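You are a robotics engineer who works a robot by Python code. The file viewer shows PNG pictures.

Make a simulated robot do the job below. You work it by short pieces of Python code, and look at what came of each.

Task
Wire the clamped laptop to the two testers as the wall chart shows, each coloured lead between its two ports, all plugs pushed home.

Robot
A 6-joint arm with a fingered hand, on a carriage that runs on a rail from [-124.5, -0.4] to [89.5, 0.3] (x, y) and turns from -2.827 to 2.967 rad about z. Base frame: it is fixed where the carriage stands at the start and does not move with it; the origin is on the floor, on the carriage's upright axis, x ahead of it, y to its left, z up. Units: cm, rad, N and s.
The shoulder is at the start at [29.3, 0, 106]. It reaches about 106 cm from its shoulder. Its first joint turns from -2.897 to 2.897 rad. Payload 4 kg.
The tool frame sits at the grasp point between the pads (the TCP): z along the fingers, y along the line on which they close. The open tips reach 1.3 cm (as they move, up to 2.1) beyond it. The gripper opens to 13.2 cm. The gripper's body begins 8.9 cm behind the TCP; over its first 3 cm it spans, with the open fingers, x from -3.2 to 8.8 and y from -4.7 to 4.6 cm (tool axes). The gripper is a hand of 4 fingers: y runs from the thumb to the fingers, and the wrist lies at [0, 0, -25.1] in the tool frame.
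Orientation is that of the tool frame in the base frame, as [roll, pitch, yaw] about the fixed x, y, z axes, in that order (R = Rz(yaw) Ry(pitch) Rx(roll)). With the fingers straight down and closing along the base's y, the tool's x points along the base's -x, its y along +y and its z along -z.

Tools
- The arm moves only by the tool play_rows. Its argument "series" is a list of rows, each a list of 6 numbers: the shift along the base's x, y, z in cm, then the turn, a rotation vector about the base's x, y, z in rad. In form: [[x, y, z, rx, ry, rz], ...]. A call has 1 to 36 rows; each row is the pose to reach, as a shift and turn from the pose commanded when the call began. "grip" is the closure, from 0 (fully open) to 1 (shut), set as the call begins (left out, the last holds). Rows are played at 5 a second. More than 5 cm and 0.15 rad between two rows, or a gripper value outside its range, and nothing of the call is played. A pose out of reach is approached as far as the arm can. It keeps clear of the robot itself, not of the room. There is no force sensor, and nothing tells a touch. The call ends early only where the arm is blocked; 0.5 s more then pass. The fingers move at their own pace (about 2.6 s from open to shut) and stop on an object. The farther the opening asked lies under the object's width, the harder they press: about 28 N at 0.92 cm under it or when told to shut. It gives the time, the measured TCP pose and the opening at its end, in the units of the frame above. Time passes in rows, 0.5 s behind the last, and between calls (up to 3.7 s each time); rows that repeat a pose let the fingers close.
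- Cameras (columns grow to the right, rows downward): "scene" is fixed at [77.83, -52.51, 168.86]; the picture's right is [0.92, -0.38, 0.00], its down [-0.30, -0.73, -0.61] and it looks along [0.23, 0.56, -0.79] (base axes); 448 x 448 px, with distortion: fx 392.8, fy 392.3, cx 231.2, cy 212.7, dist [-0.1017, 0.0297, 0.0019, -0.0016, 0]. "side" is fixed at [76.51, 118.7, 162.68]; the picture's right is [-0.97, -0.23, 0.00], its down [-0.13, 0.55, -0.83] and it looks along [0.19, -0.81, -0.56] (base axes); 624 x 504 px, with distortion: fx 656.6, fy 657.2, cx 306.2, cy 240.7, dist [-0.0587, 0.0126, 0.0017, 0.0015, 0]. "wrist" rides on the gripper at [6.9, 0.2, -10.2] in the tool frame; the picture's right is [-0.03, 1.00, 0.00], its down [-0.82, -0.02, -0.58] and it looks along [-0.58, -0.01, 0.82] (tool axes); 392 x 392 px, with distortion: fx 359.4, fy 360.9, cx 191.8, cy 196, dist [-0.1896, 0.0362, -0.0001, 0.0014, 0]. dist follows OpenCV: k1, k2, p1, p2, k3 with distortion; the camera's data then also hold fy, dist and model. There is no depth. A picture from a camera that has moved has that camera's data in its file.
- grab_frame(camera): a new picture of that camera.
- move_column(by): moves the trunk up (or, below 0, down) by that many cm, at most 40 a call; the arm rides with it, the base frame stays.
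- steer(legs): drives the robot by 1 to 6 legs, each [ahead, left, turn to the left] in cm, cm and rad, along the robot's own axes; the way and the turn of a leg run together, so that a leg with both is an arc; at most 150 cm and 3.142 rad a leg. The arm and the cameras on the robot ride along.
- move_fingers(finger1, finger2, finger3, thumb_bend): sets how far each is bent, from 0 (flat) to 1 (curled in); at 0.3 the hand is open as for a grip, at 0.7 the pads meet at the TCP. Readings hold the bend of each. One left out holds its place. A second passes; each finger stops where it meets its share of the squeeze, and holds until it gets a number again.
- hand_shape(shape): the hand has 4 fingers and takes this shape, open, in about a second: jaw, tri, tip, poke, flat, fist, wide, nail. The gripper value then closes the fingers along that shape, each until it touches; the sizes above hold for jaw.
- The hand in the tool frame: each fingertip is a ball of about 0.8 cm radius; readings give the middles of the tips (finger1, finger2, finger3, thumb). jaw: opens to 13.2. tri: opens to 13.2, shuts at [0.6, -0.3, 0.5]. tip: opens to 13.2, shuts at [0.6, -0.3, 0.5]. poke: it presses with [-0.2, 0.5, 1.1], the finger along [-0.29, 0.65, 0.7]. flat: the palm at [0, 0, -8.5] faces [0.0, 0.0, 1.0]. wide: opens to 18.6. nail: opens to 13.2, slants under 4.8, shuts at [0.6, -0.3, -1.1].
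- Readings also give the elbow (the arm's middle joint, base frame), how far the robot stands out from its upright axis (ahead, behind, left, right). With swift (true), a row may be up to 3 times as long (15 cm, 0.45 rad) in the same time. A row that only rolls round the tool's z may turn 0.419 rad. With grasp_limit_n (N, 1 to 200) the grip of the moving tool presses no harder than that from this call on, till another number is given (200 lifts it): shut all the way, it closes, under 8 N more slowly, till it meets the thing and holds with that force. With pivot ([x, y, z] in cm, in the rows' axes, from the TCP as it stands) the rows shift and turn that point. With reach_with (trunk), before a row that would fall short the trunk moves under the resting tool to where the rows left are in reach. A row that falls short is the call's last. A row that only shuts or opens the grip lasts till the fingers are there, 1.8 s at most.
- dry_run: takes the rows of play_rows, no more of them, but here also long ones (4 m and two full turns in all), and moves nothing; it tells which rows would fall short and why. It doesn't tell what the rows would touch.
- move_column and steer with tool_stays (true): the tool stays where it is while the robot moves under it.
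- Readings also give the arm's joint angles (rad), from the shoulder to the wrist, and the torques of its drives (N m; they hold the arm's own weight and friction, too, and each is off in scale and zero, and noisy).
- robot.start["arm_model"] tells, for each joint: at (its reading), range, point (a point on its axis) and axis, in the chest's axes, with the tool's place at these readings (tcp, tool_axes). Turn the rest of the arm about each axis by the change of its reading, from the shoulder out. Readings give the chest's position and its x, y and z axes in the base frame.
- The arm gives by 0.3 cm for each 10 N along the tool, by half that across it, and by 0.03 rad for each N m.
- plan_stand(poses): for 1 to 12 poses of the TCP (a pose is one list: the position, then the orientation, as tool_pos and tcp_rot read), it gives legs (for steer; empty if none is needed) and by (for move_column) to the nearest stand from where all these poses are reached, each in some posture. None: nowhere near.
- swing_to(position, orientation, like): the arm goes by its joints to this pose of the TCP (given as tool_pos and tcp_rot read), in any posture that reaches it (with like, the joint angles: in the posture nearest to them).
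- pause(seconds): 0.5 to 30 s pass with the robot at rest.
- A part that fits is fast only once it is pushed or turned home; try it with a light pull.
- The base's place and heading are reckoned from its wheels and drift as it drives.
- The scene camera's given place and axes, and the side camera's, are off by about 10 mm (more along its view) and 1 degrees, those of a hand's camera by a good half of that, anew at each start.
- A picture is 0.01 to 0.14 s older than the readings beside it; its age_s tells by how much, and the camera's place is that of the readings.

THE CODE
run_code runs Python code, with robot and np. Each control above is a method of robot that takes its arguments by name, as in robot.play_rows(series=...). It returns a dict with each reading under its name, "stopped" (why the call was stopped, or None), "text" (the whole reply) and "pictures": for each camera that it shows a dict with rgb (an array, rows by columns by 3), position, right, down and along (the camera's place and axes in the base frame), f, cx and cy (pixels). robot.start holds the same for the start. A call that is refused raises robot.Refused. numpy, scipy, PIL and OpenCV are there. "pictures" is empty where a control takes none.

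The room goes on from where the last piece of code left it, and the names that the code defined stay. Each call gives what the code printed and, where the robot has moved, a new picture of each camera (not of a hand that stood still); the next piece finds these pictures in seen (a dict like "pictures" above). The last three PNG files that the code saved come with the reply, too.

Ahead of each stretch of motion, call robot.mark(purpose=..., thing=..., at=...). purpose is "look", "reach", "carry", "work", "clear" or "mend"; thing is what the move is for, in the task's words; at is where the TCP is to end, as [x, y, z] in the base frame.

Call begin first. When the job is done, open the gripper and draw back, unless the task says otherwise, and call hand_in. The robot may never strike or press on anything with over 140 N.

Request:
begin()

```text
The code runs in /workdir/runs/start0.
time: 0.0
tool_pos: [53.98, -17.41, 116.34]
tcp_rot: [3.142, 0.001, 3.141]
width: 13.19
shape: jaw
bend: [0.3, 0.3, 0.3, 0.3]
fingertips: [[1.82, 7.33, 0.52], [-1.89, 7.46, 0.43], [-1.73, -7.36, 0.53], [1.73, -7.39, 0.49]]
joint angles: [0.613, -0.26, 0.0, 2.11, 0.0, 1.292, -2.183]
joint torques: [-0.17, -3.98, -0.03, -12.96, 0.04, -0.03, 0.02]
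elbow: [23.28, 4.28, 147.84]
trunk travel left (down, up): [-37.5, 25.3]
robot x, y, heading: [0.06, 0.22, 0.001]
stands out: [112.6, 147.5, 24.8, 25.7]
chest position: [29.27, -0.04, 106.08]
chest axes: [[1.0, 0.0, 0.0], [0.0, 1.0, 0.0], [0.0, 0.0, 1.0]]
at 0 s; pictures: scene, wrist, side
```

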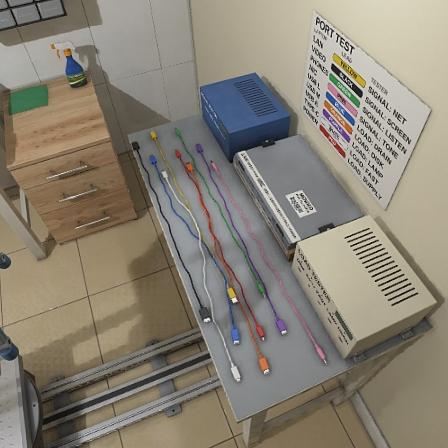

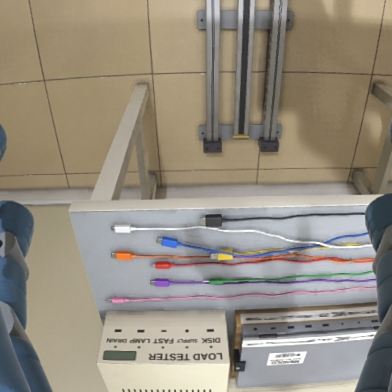

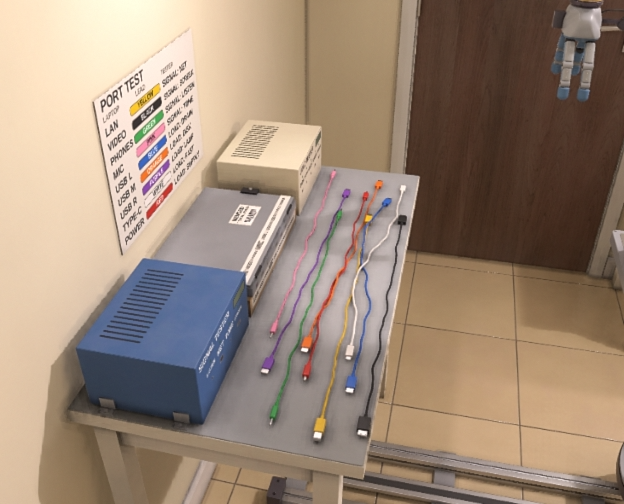

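```python
import numpy as np, cv2, os
from PIL import Image
print(robot.start.keys())
for k,v in robot.start.items():
    if k!='pictures': print(k, v)
for c,p in robot.start['pictures'].items():
    print(c,{k:(v if k!='rgb' else v.shape) for k,v in p.items()})
print(os.listdir('.'))
def up(p,box=None,s=3,name='a.png'):
    im=p['rgb'] if isinstance(p,dict) else p
    if box: im=im[box[1]:box[3],box[0]:box[2]]
    im=cv2.resize(im,None,fx=s,fy=s,interpolation=cv2.INTER_CUBIC)
    Image.fromarray(im).save(name)
P=robot.start['pictures']
up(P['scene'],(110,0,448,448),3,'a.png')
up(P['side'],(60,20,430,500),3,'b.png')
up(P['wrist'],None,3,'c.png')
```

```text
dict_keys(['stopped', 'text', 'time', 'tool_pos', 'tcp_rot', 'width', 'shape', 'bend', 'fingertips', 'joint angles', 'joint torques', 'elbow', 'trunk travel left (down, up)', 'robot x, y, heading', 'stands out', 'chest position', 'chest axes', 'pictures', 'arm_model'])
stopped None
text time: 0.0
tool_pos: [53.98, -17.41, 116.34]
tcp_rot: [3.142, 0.001, 3.141]
width: 13.19
shape: jaw
bend: [0.3, 0.3, 0.3, 0.3]
fingertips: [[1.82, 7.33, 0.52], [-1.89, 7.46, 0.43], [-1.73, -7.36, 0.53], [1.73, -7.39, 0.49]]
joint angles: [0.613, -0.26, 0.0, 2.11, 0.0, 1.292, -2.183]
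joint torques: [-0.17, -3.98, -0.03, -12.96, 0.04, -0.03, 0.02]
elbow: [23.28, 4.28, 147.84]
trunk travel left (down, up): [-37.5, 25.3]
robot x, y, heading: [0.06, 0.22, 0.001]
stands out: [112.6, 147.5, 24.8, 25.7]
chest position: [29.27, -0.04, 106.08]
chest axes: [[1.0, 0.0, 0.0], [0.0, 1.0, 0.0], [0.0, 0.0, 1.0]]
time 0.0
tool_pos [53.98, -17.41, 116.34]
tcp_rot [3.142, 0.001, 3.141]
width 13.19
shape jaw
bend [0.3, 0.3, 0.3, 0.3]
fingertips [[1.82, 7.33, 0.52], [-1.89, 7.46, 0.43], [-1.73, -7.36, 0.53], [1.73, -7.39, 0.49]]
joint angles [0.613, -0.26, 0.0, 2.11, 0.0, 1.292, -2.183]
joint torques [-0.17, -3.98, -0.03, -12.96, 0.04, -0.03, 0.02]
elbow [23.28, 4.28, 147.84]
trunk travel left (down, up) [-37.5, 25.3]
robot x, y, heading [0.06, 0.22, 0.001]
stands out [112.6, 147.5, 24.8, 25.7]
chest position [29.27, -0.04, 106.08]
chest axes [[1.0, 0.0, 0.0], [0.0, 1.0, 0.0], [0.0, 0.0, 1.0]]
arm_model {'at': [0.61226, -0.26005, 0.0, 2.1094, 0.0, 1.29224, -2.18306], 'range': [[-2.86234, 2.86234], [-1.46608, 2.05949], [0.0, 0.0], [0.03491, 2.56563], [-2.86234, 2.86234], [-2.00713, 2.00713], [-3.00197, 3.00197]], 'point': [[0.0, 0.0, -16.25], [0.0, 0.0, 0.0], [-2.68, 1.88, 12.29], [-5.76, 4.04, 42.0], [4.61, -3.24, 42.55], [24.73, -17.37, 35.51], [24.73, -17.37, 28.51]], 'axis': [[0.0, 0.0, -1.0], [0.5747, 0.8184, 0.0], [0.0, 0.0, 0.0], [0.5747, 0.8184, 0.0], [0.7868, -0.5525, -0.275], [0.5747, 0.8184, -0.0001], [0.0, -0.0001, -1.0]], 'slides': [False, False, False, False, False, False, False], 'tcp': [24.73, -17.37, 10.38], 'tool_axes': [[-1.0, -0.0001, 0.0], [-0.0001, 1.0, -0.0001], [0.0, -0.0001, -1.0]]}
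scene {'position': array([ 77.83, -52.51, 168.86]), 'right': array([ 0.9235, -0.3836,  0.    ]), 'down': array([-0.305 , -0.7341, -0.6067]), 'along': array([ 0.2328,  0.5603, -0.7949]), 'f': 392.8, 'cx': 231.2, 'cy': 212.7, 'fy': 392.3, 'dist': array([-0.1017,  0.0297,  0.0019, -0.0016,  0.    ]), 'model': 'radial', 'age_s': 0.043, 'rgb': (448, 448, 3)}
wrist {'position': array([ 47.03, -17.18, 126.66]), 'right': array([2.540e-02, 9.997e-01, 1.000e-04]), 'down': array([ 0.8159, -0.0208,  0.5779]), 'along': array([ 0.5777, -0.0146, -0.8161]), 'f': 359.4, 'cx': 191.8, 'cy': 196.0, 'fy': 360.9, 'dist': array([-1.896e-01,  3.620e-02, -1.000e-04,  1.400e-03,  0.000e+00]), 'model': 'radial', 'age_s': 0.017, 'rgb': (392, 392, 3)}
side {'position': array([ 76.51, 118.7 , 162.68]), 'right': array([-0.974 , -0.2264,  0.    ]), 'down': array([-0.1273,  0.5474, -0.8271]), 'along': array([ 0.1873, -0.8057, -0.562 ]), 'f': 656.6, 'cx': 306.2, 'cy': 240.7, 'fy': 657.2, 'dist': array([-0.0587,  0.0126,  0.0017,  0.0015,  0.    ]), 'model': 'radial', 'age_s': 0.039, 'rgb': (504, 624, 3)}
['now.json', '.link', '.new', '.mark', '.shown', 'printed.txt', 'pics']
at 0 s; pictures: a.png, b.png, c.png
```

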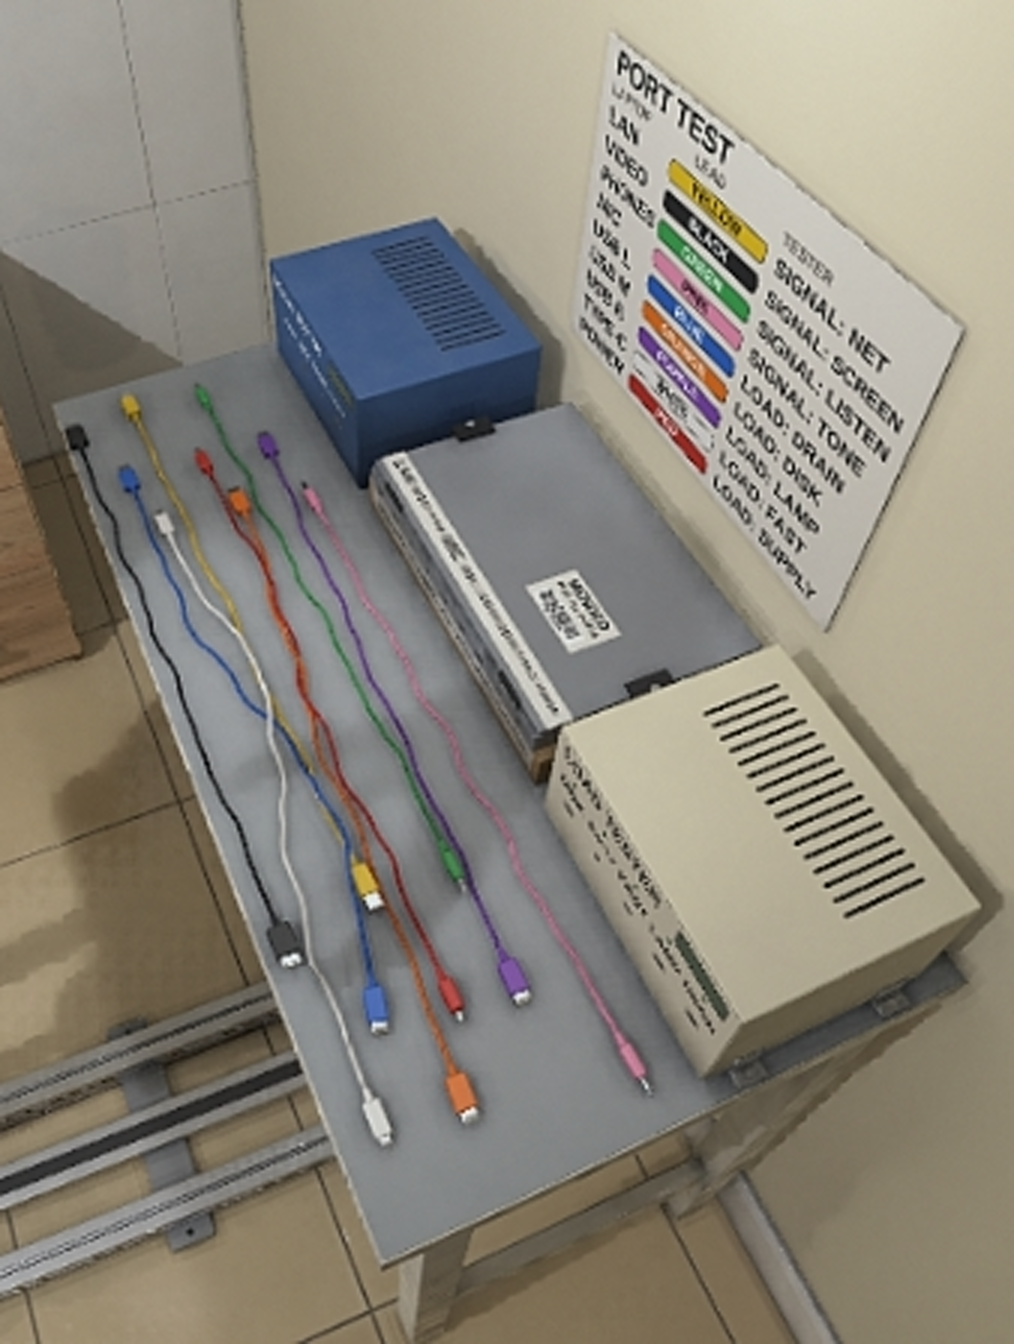

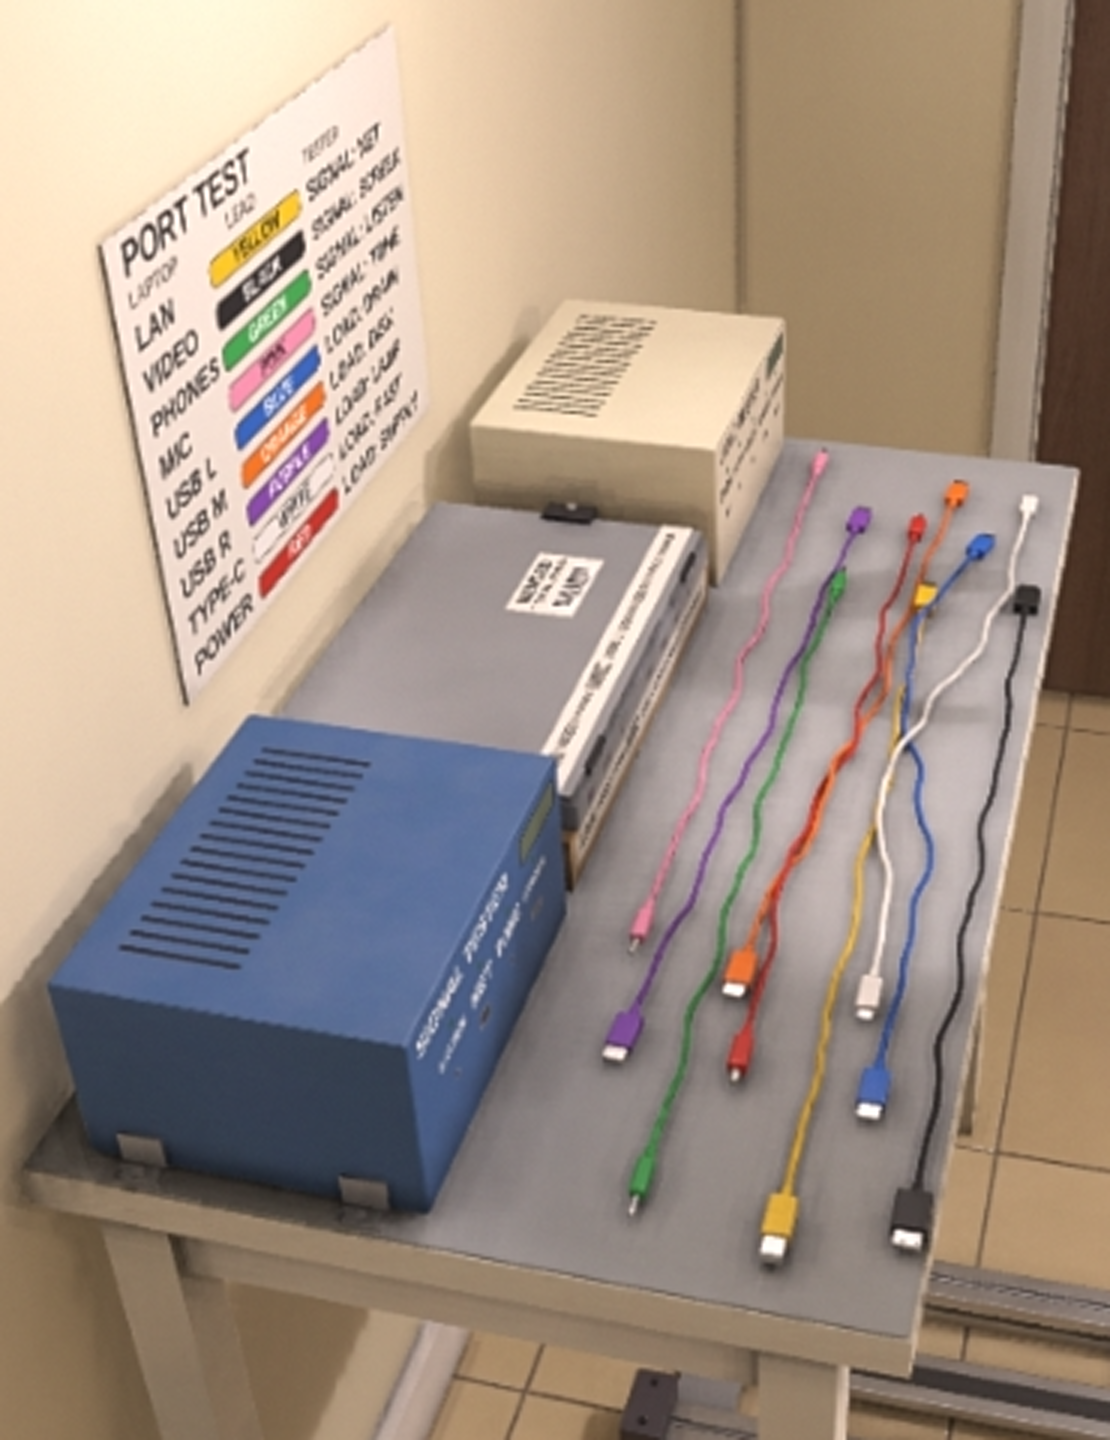

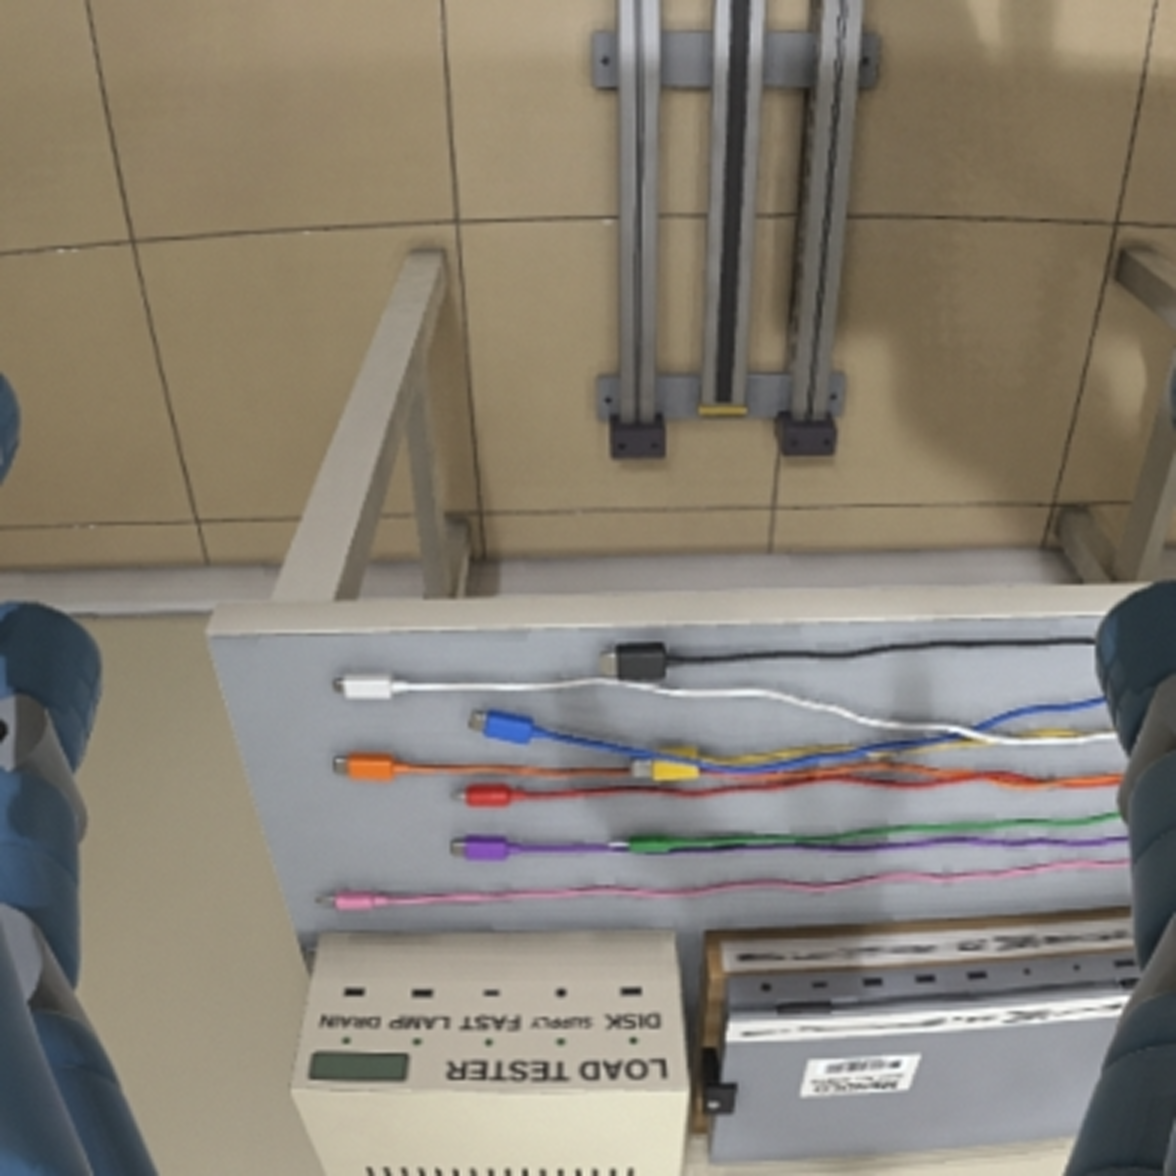

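```python
from scipy.spatial.transform import Rotation as Rot
from scipy.optimize import least_squares
def K(p): return np.array([[p['f'],0,p['cx']],[0,p.get('fy',p['f']),p['cy']],[0,0,1.]])
def Rc(p): return np.array([p['right'],p['down'],p['along']])
def ray(p,uv):
    x=cv2.undistortPointsIter(np.array([[uv]],float),K(p),np.array(p['dist'],float),None,None,(cv2.TERM_CRITERIA_COUNT|cv2.TERM_CRITERIA_EPS,50,1e-9))[0,0]
    d=Rc(p).T@np.array([x[0],x[1],1.]); return np.array(p['position'],float),d/np.linalg.norm(d)
def proj(p,X):
    X=np.atleast_2d(np.array(X,float)); c=(X-p['position'])@Rc(p).T
    x=c[:,0]/c[:,2];y=c[:,1]/c[:,2];r2=x*x+y*y;k1,k2,p1,p2,k3=p['dist']
    s=1+k1*r2+k2*r2*r2+k3*r2**3
    xd=x*s+2*p1*x*y+p2*(r2+2*x*x); yd=y*s+p1*(r2+2*y*y)+2*p2*x*y
    return np.stack([p['f']*xd+p['cx'],p.get('fy',p['f'])*yd+p['cy']],1)
def tri(obs):
    A=np.zeros((3,3));b=np.zeros(3);rs=[ray(p,uv) for p,uv in obs]
    for o,d in rs:
        M=np.eye(3)-np.outer(d,d);A+=M;b+=M@o
    X=np.linalg.solve(A,b)
    return X,[round(float(np.linalg.norm(np.cross(X-o,d))),2) for o,d in rs]
def onplane(p,uv,ax,val):
    o,d=ray(p,uv); return o+d*(val-o[ax])/d[ax]
sc=lambda u,v:((u+.5)/3-.5+110,(v+.5)/3-.5)
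sd=lambda u,v:((u+.5)/3-.5+60,(v+.5)/3-.5+20)
wr=lambda u,v:((u+.5)/3-.5,(v+.5)/3-.5)
np.set_printoptions(precision=2,suppress=True,linewidth=160)
pts={'tabFR':[sc(383,1262),sd(1078,467),wr(212,636)],
'tabFL':[sc(53,405),sd(912,1338),None],
'whiteR':[sc(377,1115),sd(1028,503),wr(368,686)],
'orangeR':[sc(461,1092),sd(957,492),wr(370,766)],
'pinkR':[sc(633,1059),sd(820,460),wr(355,901)],
'purpleR':[sc(513,974),sd(859,518),wr(487,848)],
'redR':[sc(451,994),sd(917,527),wr(488,796)],
'blueR':[sc(375,1002),sd(981,545),wr(508,726)],
'blackR':[sc(286,941),sd(1026,599),wr(641,661)],
'yellowR':[sc(366,877),sd(925,593),wr(675,768)],
'greenR':[sc(452,863),sd(839,586),wr(652,845)],
'blackL':[sc(77,436),sd(912,1206),None],
'yellowL':[sc(131,405),sd(779,1213),None],
'greenL':[sc(204,399),sd(642,1172),None],
'blueL':[sc(129,479),sd(874,1085),None],
'whiteL':[sc(164,524),sd(869,991),None],
'redL':[sc(204,462),sd(741,1050),None],
'orangeL':[sc(238,501),sd(740,967),None],
'purpleL':[sc(268,446),sd(625,1028),None],
'pinkL':[sc(314,499),sd(642,920),None],
'loadTopFL':[sc(568,724),sd(714,449),wr(689,1090)],
'loadTopFR':[sc(737,1031),sd(785,319),wr(294,1092)],
'loadBotFR':[sc(704,1075),sd(785,437),wr(320,933)],
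'loadTopBR':[sc(981,905),sd(566,300),None],
'sigTopFL':[sc(271,261),sd(405,1047),None],
'sigTopFR':[sc(356,399),sd(556,757),None],
'sigBotFR':[sc(362,487),sd(566,912),None],
'sigTopBL':[sc(438,218),sd(50,985),None],
}
for k,v in pts.items():
    obs=[(P[c],uv) for c,uv in zip(['scene','side','wrist'],v) if uv]
    print(k,*tri(obs))
```

```text
tabFR [ 83.52 -39.59  78.41] [1.03, 1.32, 0.53]
tabFL [83.2  55.67 79.01] [0.96, 0.96]
whiteR [ 86.92 -30.46  79.3 ] [1.03, 1.16, 0.23]
orangeR [ 93.28 -31.3   79.26] [1.12, 1.3, 0.31]
pinkR [106.12 -34.28  79.5 ] [1.3, 1.49, 0.33]
purpleR [100.78 -24.63  79.49] [1.27, 1.37, 0.26]
redR [ 95.71 -24.16  79.53] [1.15, 1.33, 0.33]
blueR [ 90.04 -22.47  79.41] [1.11, 1.25, 0.24]
blackR [ 85.44 -14.85  79.31] [1.13, 1.18, 0.36]
yellowR [ 93.24 -12.66  80.17] [1.22, 1.2, 0.25]
greenR [100.51 -13.86  79.43] [1.22, 1.45, 0.4]
blackL [84.43 48.19 80.11] [0.95, 0.95]
yellowL [91.23 50.4  80.37] [0.99, 0.99]
greenL [99.24 48.74 79.74] [1.01, 1.01]
blueL [87.97 39.68 79.81] [0.98, 0.98]
whiteL [89.6  32.01 79.67] [0.96, 0.96]
redL [96.04 38.76 79.96] [1.05, 1.05]
orangeL [97.63 31.87 79.9 ] [0.98, 0.98]
purpleL [103.19  38.41  79.89] [1.11, 1.11]
pinkL [104.83  28.95  79.9 ] [1.19, 1.19]
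loadTopFL [110.34 -11.98  91.72] [1.48, 1.54, 0.3]
loadTopFR [109.96 -37.48  91.57] [1.03, 1.43, 0.86]
loadBotFR [110.13 -37.57  79.58] [1.57, 1.58, 0.3]
loadTopBR [130.33 -37.71  91.54] [1.75, 1.75]
sigTopFL [109.85  53.74  91.92] [1.1, 1.1]
sigTopFR [109.74  28.9   91.92] [1.11, 1.11]
sigBotFR [110.05  28.83  79.57] [1.37, 1.37]
sigTopBL [129.91  53.67  92.06] [1.4, 1.4]
at 0 s; pictures: none, as the robot has not moved
```

```python
up(P['side'],(520,0,624,120),8,'a.png')
up(P['scene'],(0,230,110,448),5,'b.png')
up(P['wrist'],(230,295,392,392),8,'c.png')
def RT(yaw,tilt):
    # yaw: heading of the plug (0 = +x); tilt: fingers lean forward from straight down
    return Rot.from_euler('z',yaw)*Rot.from_euler('y',-tilt)*Rot.from_matrix([[-1,0,0],[0,1,0],[0,0,-1]])
print(RT(0,0.5).as_matrix())
poses=[]
for pos,yaw in [([107,51,84],0),([107,-35,84],0),([91,50,79.5],np.pi/2),([105,29,79.5],np.pi/2),([106,-34,79.5],-np.pi/2),([85,-15,79.5],-np.pi/2)]:
    for t in (0,0.5):
        poses.append(list(pos)+list(RT(yaw,t).as_euler('xyz')))
r=robot.plan_stand(poses=poses); print(r['text'])
```

```text
[[-0.88  0.    0.48]
 [ 0.    1.    0.  ]
 [-0.48  0.   -0.88]]
legs: [[22.21, 0.07, 0.0]]
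by: 0.0
at 0 s; pictures: scene, wrist, side, a.png, b.png, c.png
```

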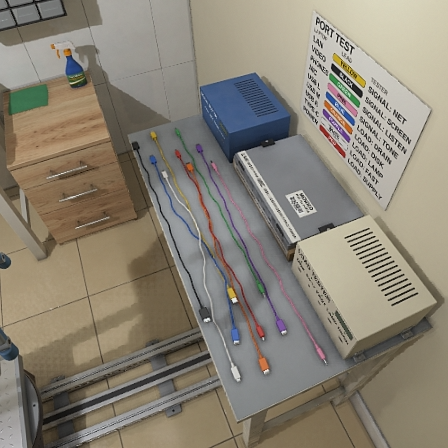

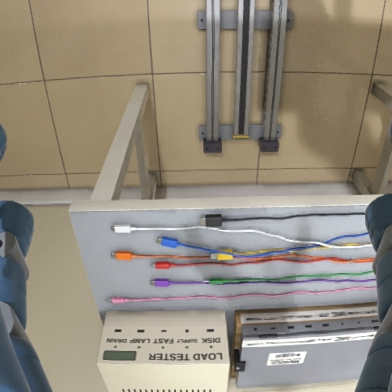

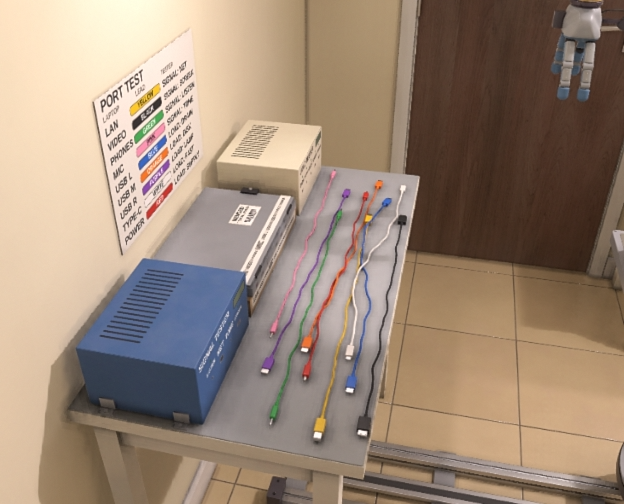

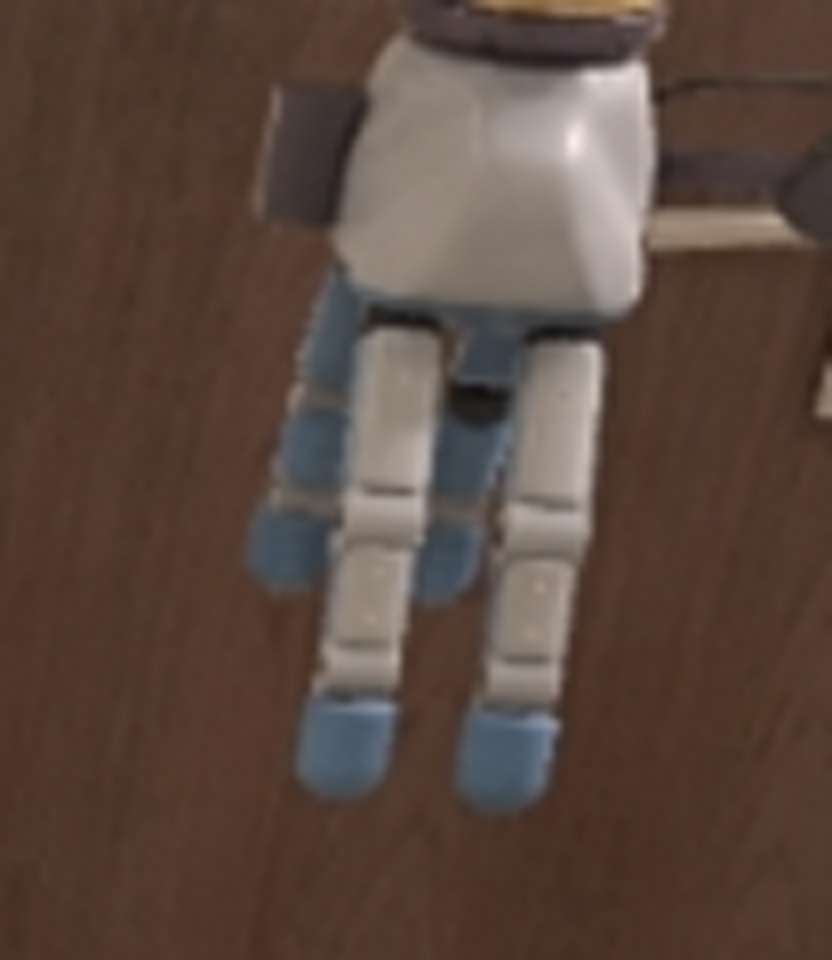

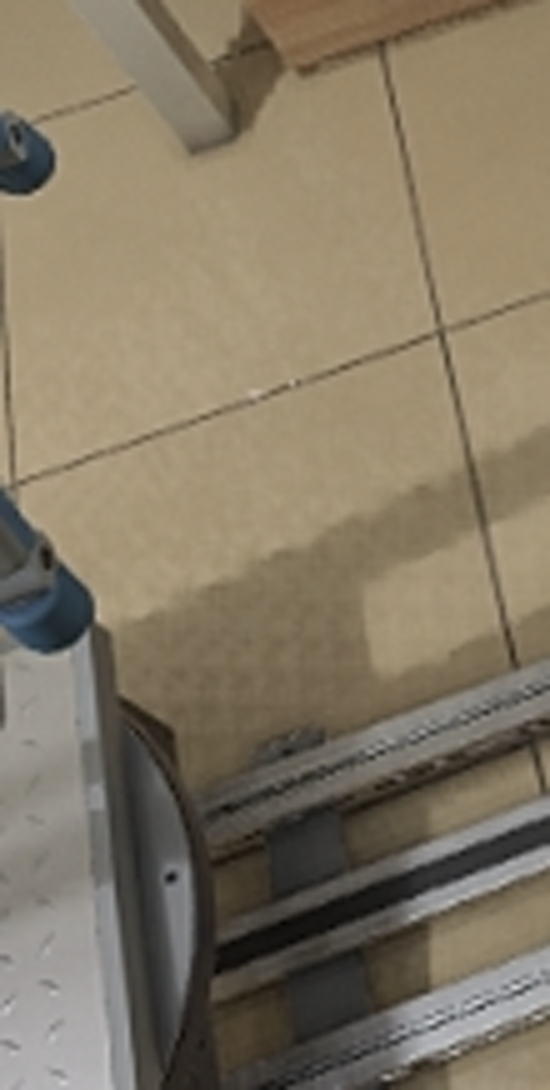

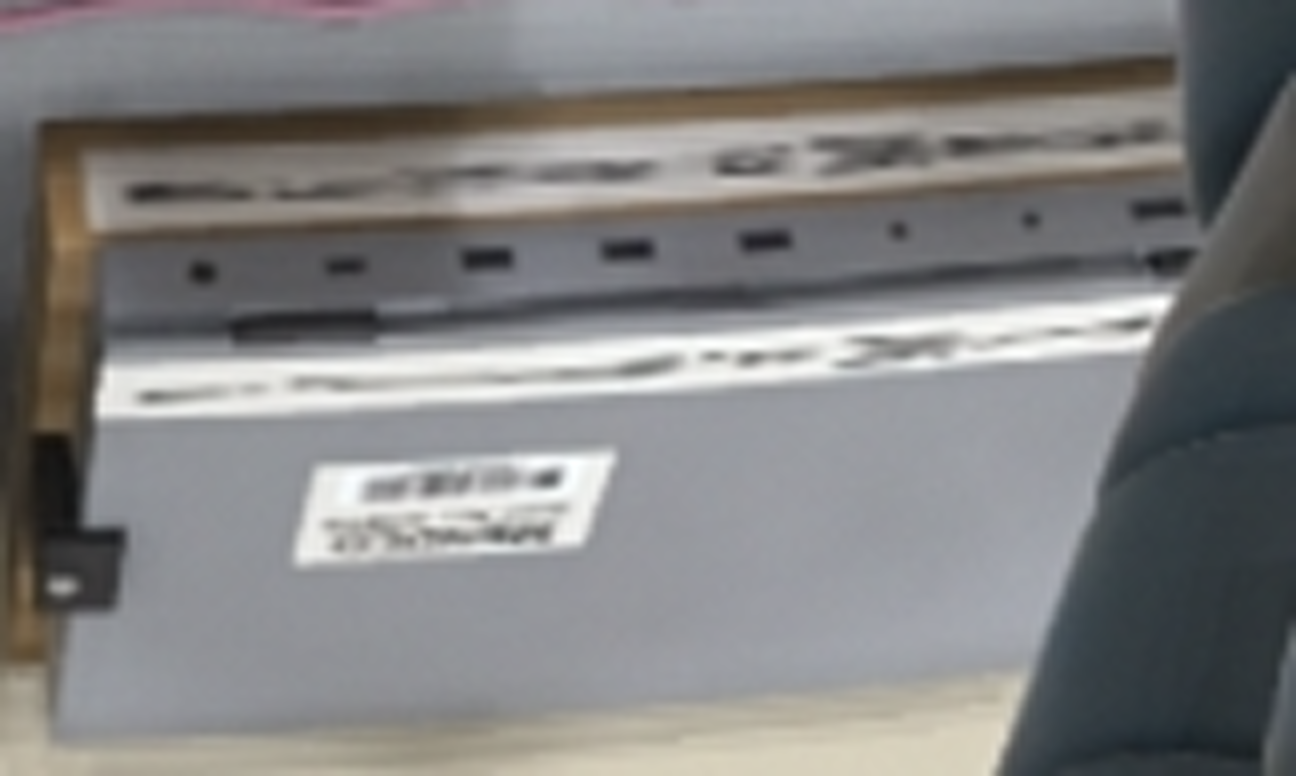

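```python
LOG=[]   # (tag, readings, pictures)
def keep(tag,r,cams=('wrist','scene','side')):
    pics=dict(r.get('pictures') or {})
    for c in cams:
        if c not in pics: pics[c]=robot.grab_frame(camera=c)['pictures'][c]
    LOG.append(dict(tag=tag,r={k:v for k,v in r.items() if k!='pictures'},p=pics)); return LOG[-1]
LOG.append(dict(tag='start',r={k:v for k,v in robot.start.items() if k!='pictures'},p=P))
robot.mark(purpose='reach',thing='the leads on the table',at=[77,-17.4,116.3])
r=robot.steer(legs=[[23,0,0]]); print(r['text'])
r=robot.hand_shape(shape='nail'); print(r['text'])
L=keep('drive',r)
up(L['p']['wrist'],None,3,'c.png')
```

```text
time: 1.9
tool_pos: [76.98, -17.16, 116.33]
tcp_rot: [3.142, 0.001, 3.141]
width: 13.19
shape: jaw
bend: [0.3, 0.3, 0.3, 0.3]
fingertips: [[1.82, 7.33, 0.52], [-1.89, 7.46, 0.43], [-1.73, -7.36, 0.53], [1.73, -7.39, 0.49]]
joint angles: [0.613, -0.26, 0.0, 2.11, 0.0, 1.292, -2.183]
joint torques: [0.35, -4.53, -0.09, -12.5, 0.06, -0.14, -0.01]
elbow: [46.57, 4.53, 148.09]
trunk travel left (down, up): [-37.5, 25.3]
robot x, y, heading: [22.65, 0.28, -0.001]
stands out: [89.7, 170.3, 24.8, 25.7]
chest position: [52.21, 0.09, 105.95]
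chest axes: [[1.0, 0.0001, 0.0], [-0.0001, 1.0, 0.0], [0.0, 0.0, 1.0]]
time: 2.8
tool_pos: [77.07, -17.3, 116.37]
tcp_rot: [3.142, 0.001, 3.141]
width: 13.19
shape: nail
bend: [0.3, 0.3, 0.3, 0.3]
fingertips: [[1.82, 7.33, 0.52], [-1.89, 7.46, 0.43], [-1.73, -7.36, 0.53], [1.73, -7.39, 0.49]]
joint angles: [0.613, -0.26, 0.0, 2.11, 0.0, 1.292, -2.183]
joint torques: [-0.31, -3.89, -0.1, -13.42, 0.02, -0.03, 0.04]
elbow: [46.15, 4.53, 148.0]
trunk travel left (down, up): [-37.5, 25.3]
robot x, y, heading: [23.04, 0.03, -0.002]
stands out: [89.7, 170.4, 24.8, 25.7]
chest position: [52.37, 0.04, 105.97]
chest axes: [[1.0, 0.0001, 0.0], [-0.0001, 1.0, 0.0], [0.0, 0.0, 1.0]]
at 3 s; pictures: scene, wrist, side, c.png
```

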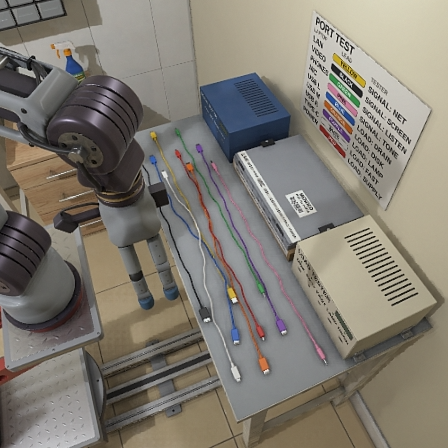

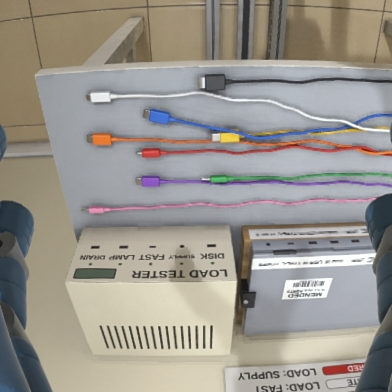

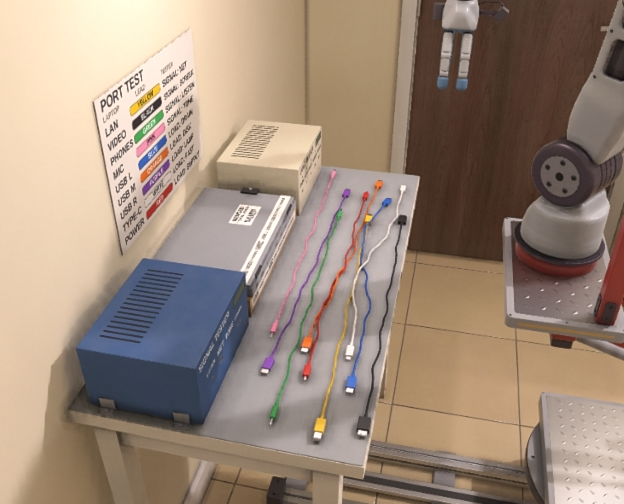

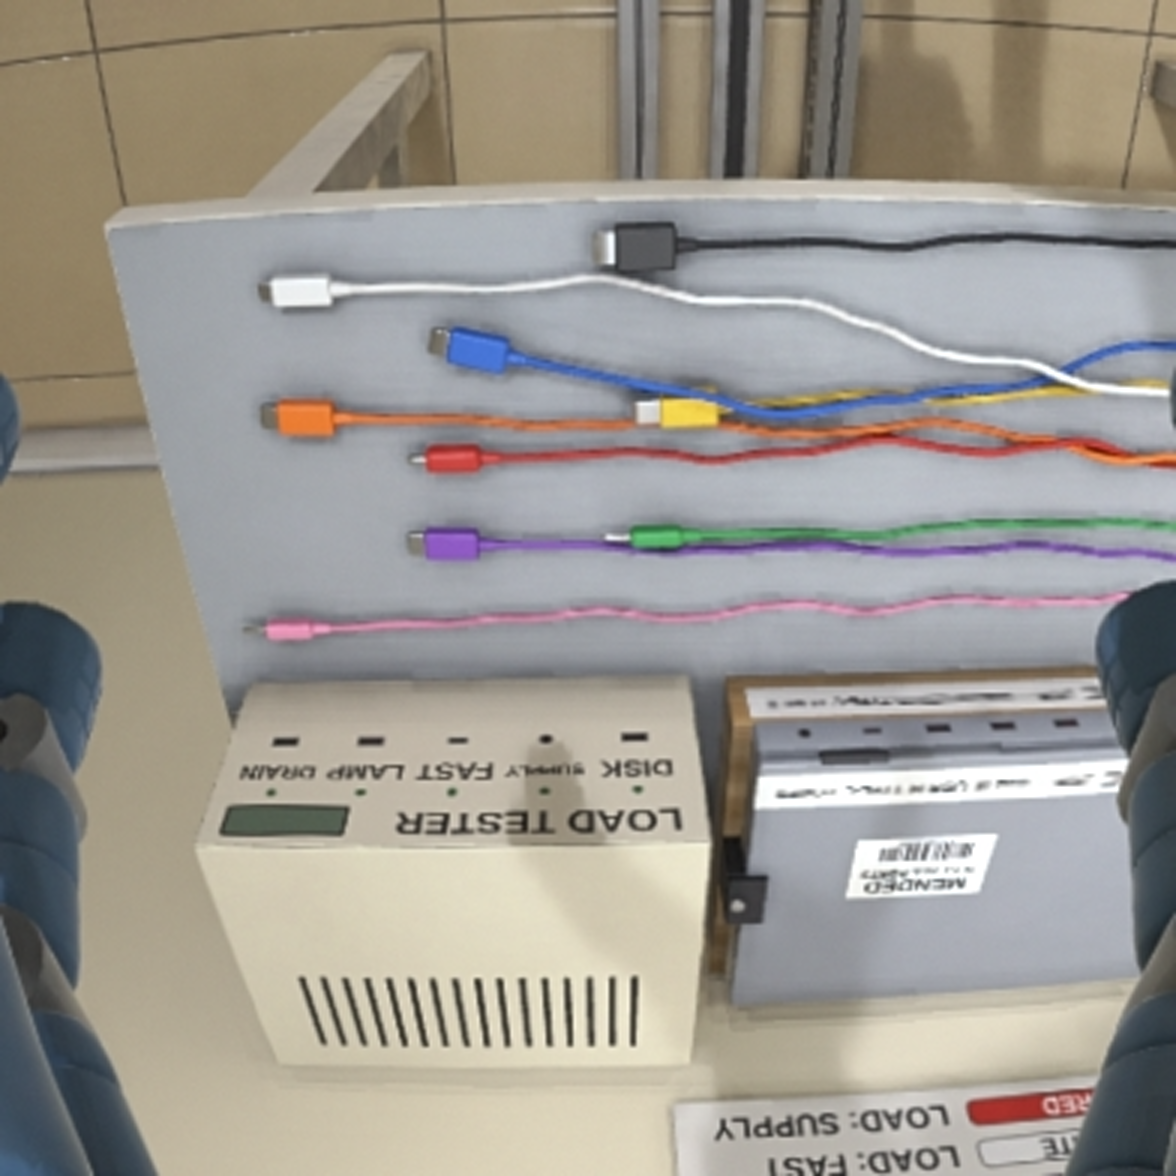

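```python
from scipy.spatial.transform import Slerp
from scipy.interpolate import PchipInterpolator
def RT(yaw,tilt=0,roll=0):
    return Rot.from_euler('z',yaw)*Rot.from_euler('x',roll)*Rot.from_euler('y',-tilt)*Rot.from_matrix([[-1,0,0],[0,1,0],[0,0,-1]])
def meas(r): return np.array(r['tool_pos'],float),Rot.from_euler('xyz',r['tcp_rot'])
CMD=[np.array([77.02,-17.25,116.35]),Rot.from_euler('xyz',r['tcp_rot'])]
def mkrows(wps,v=4.0,w=0.12,nmin=1,ease=True):
    p0,R0=CMD
    Q=[np.zeros(6)]+[np.r_[np.array(p,float)-p0,(R*R0.inv()).as_rotvec()] for p,R in wps]
    Q=np.array(Q)
    d=np.maximum(np.linalg.norm(np.diff(Q[:,:3],axis=0),axis=1)/v,np.linalg.norm(np.diff(Q[:,3:],axis=0),axis=1)/w)+1e-6
    s=np.r_[0,np.cumsum(d)]
    f=PchipInterpolator(s,Q,axis=0) if len(Q)>2 else (lambda t:np.outer(t/s[-1],Q[1]))
    n=max(nmin,int(np.ceil(s[-1]))+(2 if ease and s[-1]>2 else 0))
    while True:
        if ease and n>3:
            vel=np.minimum(1,np.minimum(np.arange(1,n+1),np.arange(n,0,-1))/2.6); t=np.cumsum(vel)/vel.sum()
        else: t=np.arange(1,n+1)/n
        rows=f(t*s[-1]); D=np.diff(np.vstack([np.zeros(6),rows]),axis=0)
        if np.linalg.norm(D[:,:3],axis=1).max()<4.9 and np.linalg.norm(D[:,3:],axis=1).max()<0.147: break
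        n+=1
    return rows
def brief(r):
    print({k:r[k] for k in ('stopped','time','tool_pos','tcp_rot','width','bend','fingertips','joint angles','joint torques') if k in r})
    extra=[l for l in r['text'].split('\n') if l.split(':')[0] not in r]
    if extra: print(extra)
def play(rows,tag='',**kw):
    rows=np.array(rows,float)
    r=robot.play_rows(series=[[round(float(x),4) for x in q] for q in rows],**kw)
    if r['stopped']: CMD[0],CMD[1]=meas(r)
    else: CMD[0]=CMD[0]+rows[-1,:3]; CMD[1]=Rot.from_rotvec(rows[-1,3:])*CMD[1]
    L=keep(tag,r); L['cmd']=(CMD[0].copy(),CMD[1]); brief(r)
    p,R=meas(r); print('cmd',CMD[0],'meas-cmd',p-CMD[0],np.round((R*CMD[1].inv()).as_rotvec(),3).tolist())
    return L
def go(wps,tag='',v=4.0,w=0.12,nmin=1,hold=0,**kw):
    rows=mkrows(wps,v,w,nmin)
    if hold: rows=np.vstack([rows]+[rows[-1:]]*hold)
    return play(rows,tag,**kw)
def dry(wps):
    rows=mkrows(wps); print(len(rows),robot.dry_run(series=rows.tolist())['text'])
def wv(L,s=3,name='c.png',box=None):
    im=L['p']['wrist']['rgb']
    if box: im=im[box[1]:box[3],box[0]:box[2]]
    im=cv2.resize(im,None,fx=s,fy=s,interpolation=cv2.INTER_CUBIC)
    Image.fromarray(im).save(name)
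wps=[([87,8,95],RT(0,0.35))]
dry(wps)
robot.mark(purpose='reach',thing='purple lead, left plug (reading the laptop labels on the way)',at=[87,8,95])
L=go(wps,'view_laptop')
wv(L)
```

```text
11 would fall short: row 10, 11 (row 10: joint 3 at its end (1 is at the shoulder); short by 2.8 cm and 0.035 rad; the last pose is in reach with the trunk moved by -5.0 cm; with reach_with the robot looks for a place from which the rows are in reach)
fingertips at the last pose, as now bent (base frame): [[85.3, 15.4, 93.9], [88.7, 15.4, 95.1], [88.7, 0.6, 95.1], [85.3, 0.6, 93.9]]
{'stopped': None, 'time': 5.1, 'tool_pos': [85.85, 4.73, 97.8], 'tcp_rot': [-3.139, 0.298, 3.141], 'width': 13.19, 'bend': [0.3, 0.3, 0.3, 0.3], 'fingertips': [[1.82, 7.33, 0.52], [-1.89, 7.46, 0.43], [-1.73, -7.36, 0.53], [1.73, -7.39, 0.49]], 'joint angles': [-0.18, -0.096, 0.0, 2.56, -0.148, 0.387, -1.262], 'joint torques': [0.53, -6.64, -0.08, -10.55, 0.06, -0.4, 0.02]}
cmd [87.  8. 95.] meas-cmd [-1.15 -3.27  2.8 ] [-0.002, 0.052, -0.001]
at 5 s; pictures: scene, wrist, side, c.png
```

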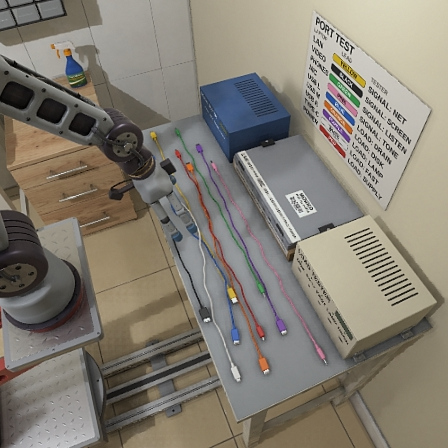

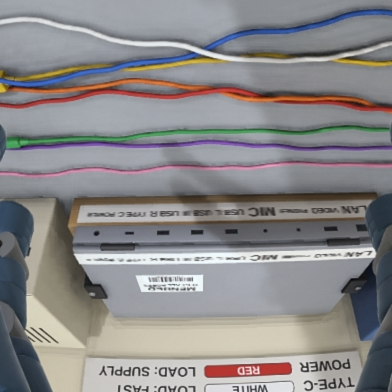

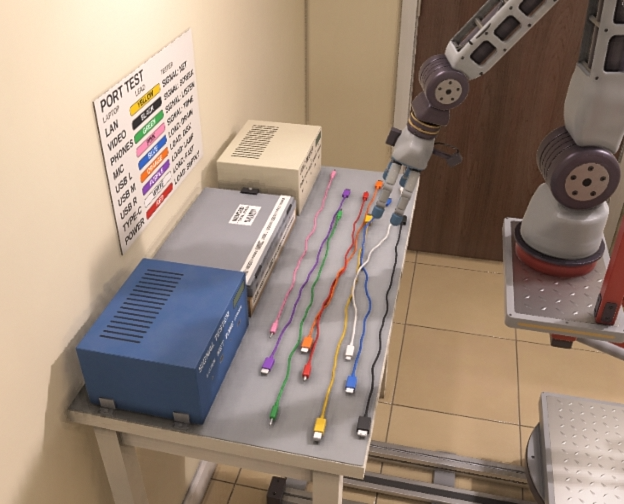

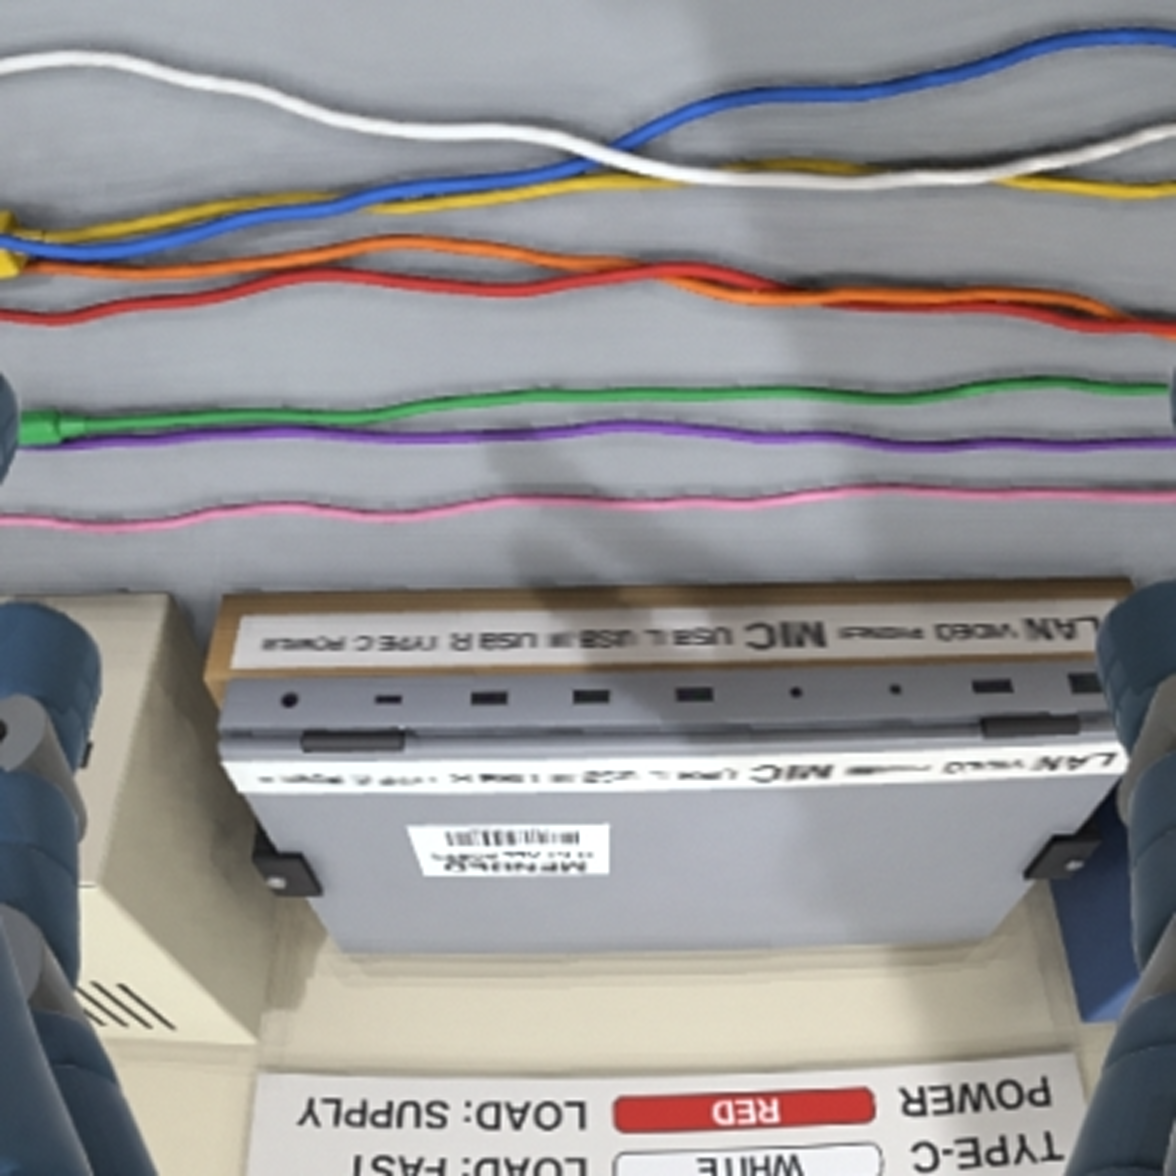

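```python
print(r['text'] if False else L['r']['text'])
d=robot.dry_run(series=[[0,0,0,0,0,0]]); print(d['text']); print(d.keys())
AM=robot.start['arm_model']
def fk(q,chest):
    R=np.array(AM['tool_axes']).T; p=np.array(AM['tcp'],float)
    for i in range(6,-1,-1):
        a=np.array(AM['axis'][i])
        if np.linalg.norm(a)<.5: continue
        Q=Rot.from_rotvec(a/np.linalg.norm(a)*(q[i]-AM['at'][i])).as_matrix(); c=np.array(AM['point'][i])
        p=c+Q@(p-c);R=Q@R
    return p+chest,Rot.from_matrix(R)
for l in LOG:
    p,R=fk(l['r']['joint angles'],np.array(l['r']['chest position'])); pm,Rm=meas(l['r']); print(p-pm,np.round((R*Rm.inv()).as_rotvec(),4).tolist(), l['r']['chest position'])
    w=l['p']['wrist']; print(' cam in tool',Rm.inv().apply(w['position']-pm).tolist(),np.round(Rm.inv().apply(Rc(w)),4).tolist())
```

```text
time: 5.1
tool_pos: [85.85, 4.73, 97.8]
tcp_rot: [-3.139, 0.298, 3.141]
width: 13.19
shape: nail
bend: [0.3, 0.3, 0.3, 0.3]
fingertips: [[1.82, 7.33, 0.52], [-1.89, 7.46, 0.43], [-1.73, -7.36, 0.53], [1.73, -7.39, 0.49]]
joint angles: [-0.18, -0.096, 0.0, 2.56, -0.148, 0.387, -1.262]
joint torques: [0.53, -6.64, -0.08, -10.55, 0.06, -0.4, 0.02]
elbow: [52.41, 0.12, 148.8]
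out of reach, approached as far as the arm can: row 10 (row 10: joint 3 at its end (1 is at the shoulder); short by 2.9 cm and 0.035 rad)
joints allow a turn about the tool's z of: [4.189, -1.745]
trunk travel left (down, up): [-37.5, 25.3]
robot x, y, heading: [23.04, 0.03, -0.002]
stands out: [89.7, 170.4, 24.8, 23.8]
chest position: [52.36, 0.04, 105.98]
chest axes: [[1.0, 0.0001, 0.0], [-0.0001, 1.0, 0.0], [0.0, 0.0, 1.0]]
every row is in reach
fingertips at the last pose, as now bent (base frame): [[84.2, 12.2, 96.8], [87.6, 12.2, 97.8], [87.7, -2.6, 97.8], [84.2, -2.6, 96.8]]
dict_keys(['stopped', 'text', 'every row is in reach', 'fingertips at the last pose, as now bent (base frame)', 'pictures'])
[-0.   -0.01  0.1 ] [0.0005, 0.0013, -0.0001] [29.27, -0.04, 106.08]
 cam in tool [6.939811616417437, 0.2216743548121188, -10.327036128970214] [[-0.0248, 0.9997, -0.0005], [-0.8165, -0.0206, -0.5771], [-0.5769, -0.0139, 0.8167]]
[ 0.01 -0.04 -0.04] [0.0005, 0.0013, -0.0001] [52.37, 0.04, 105.97]
 cam in tool [7.009901201777045, 0.27165726838287824, -10.267126543968342] [[-0.0242, 0.9997, -0.0014], [-0.8165, -0.0206, -0.5769], [-0.5768, -0.0128, 0.8168]]
[ 0.11  0.   -0.03] [-0.0005, -0.0015, 0.0012] [52.36, 0.04, 105.98]
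 cam in tool [7.028763041541145, 0.2176431106751725, -10.256321054951469] [[-0.0253, 0.9997, -0.0011], [-0.8153, -0.0212, -0.5786], [-0.5784, -0.0137, 0.8156]]
at 5 s; pictures: scene, wrist, side
```

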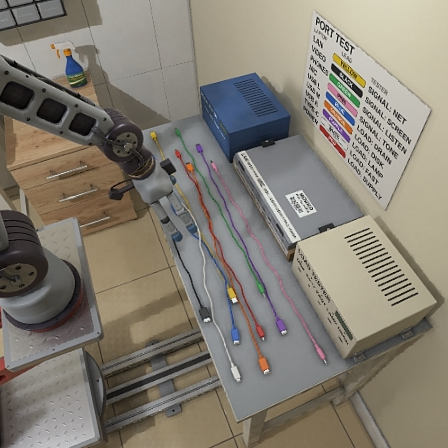

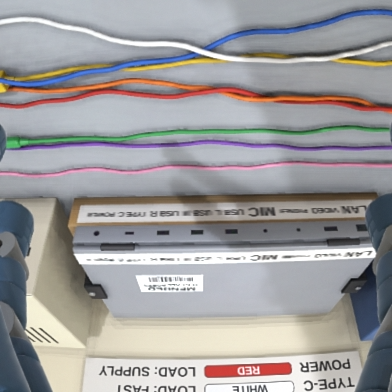

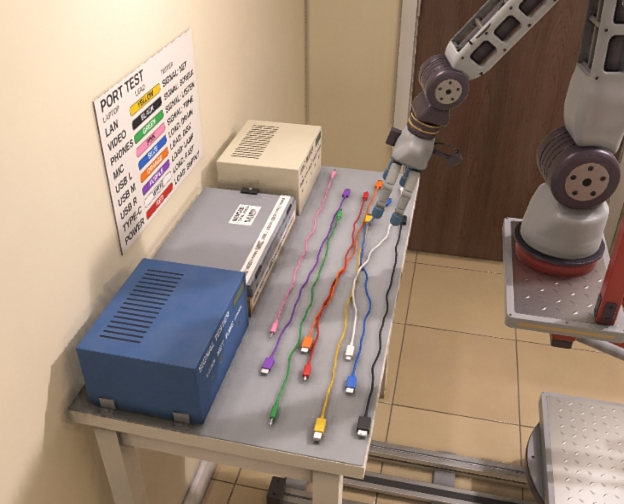

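```python
CMD[0],CMD[1]=meas(L['r']); CMD[0]=np.array([85.82,4.77,97.79])
def play(rows,tag='',check=True,**kw):
    rows=np.array(rows,float); ser=[[round(float(x),4) for x in q] for q in rows]
    if check:
        d=robot.dry_run(series=ser)
        if 'every row is in reach' not in d['text']: raise RuntimeError(d['text'])
    r=robot.play_rows(series=ser,**kw)
    if r['stopped'] or 'out of reach' in r['text']: CMD[0],CMD[1]=meas(r); print('!!!',r['text'])
    else: CMD[0]=CMD[0]+rows[-1,:3]; CMD[1]=Rot.from_rotvec(rows[-1,3:])*CMD[1]
    L=keep(tag,r); L['cmd']=(CMD[0].copy(),CMD[1]); brief(r)
    p,R=meas(r); print('cmd',CMD[0],'meas-cmd',p-CMD[0],np.round((R*CMD[1].inv()).as_rotvec(),3).tolist(),'log',len(LOG)-1)
    return L
robot.mark(purpose='reach',thing='purple lead, left plug',at=[93,38,93])
L=go([([93,38,93],RT(0,0.2))],'view_signal')
wv(L)
for l in LOG: print(l['p']['wrist']['position'].tolist())
```

```text
{'stopped': None, 'time': 7.8, 'tool_pos': [93.01, 38.06, 93.05], 'tcp_rot': [-3.141, 0.203, 3.138], 'width': 13.19, 'bend': [0.3, 0.3, 0.3, 0.3], 'fingertips': [[1.82, 7.33, 0.52], [-1.89, 7.46, 0.43], [-1.73, -7.36, 0.53], [1.73, -7.39, 0.49]], 'joint angles': [-0.815, 0.478, 0.0, 1.89, -0.244, 0.649, -0.565], 'joint torques': [0.23, -18.72, -0.05, -10.46, 0.0, -0.23, -0.01]}
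cmd [93. 38. 93.] meas-cmd [0.01 0.06 0.05] [-0.001, -0.003, -0.004] log 3
[47.03, -17.18, 126.66]
[70.05, -17.02, 126.63]
[76.12, 4.98, 105.54]
[84.13, 38.38, 101.7]
at 8 s; pictures: scene, wrist, side, c.png
```

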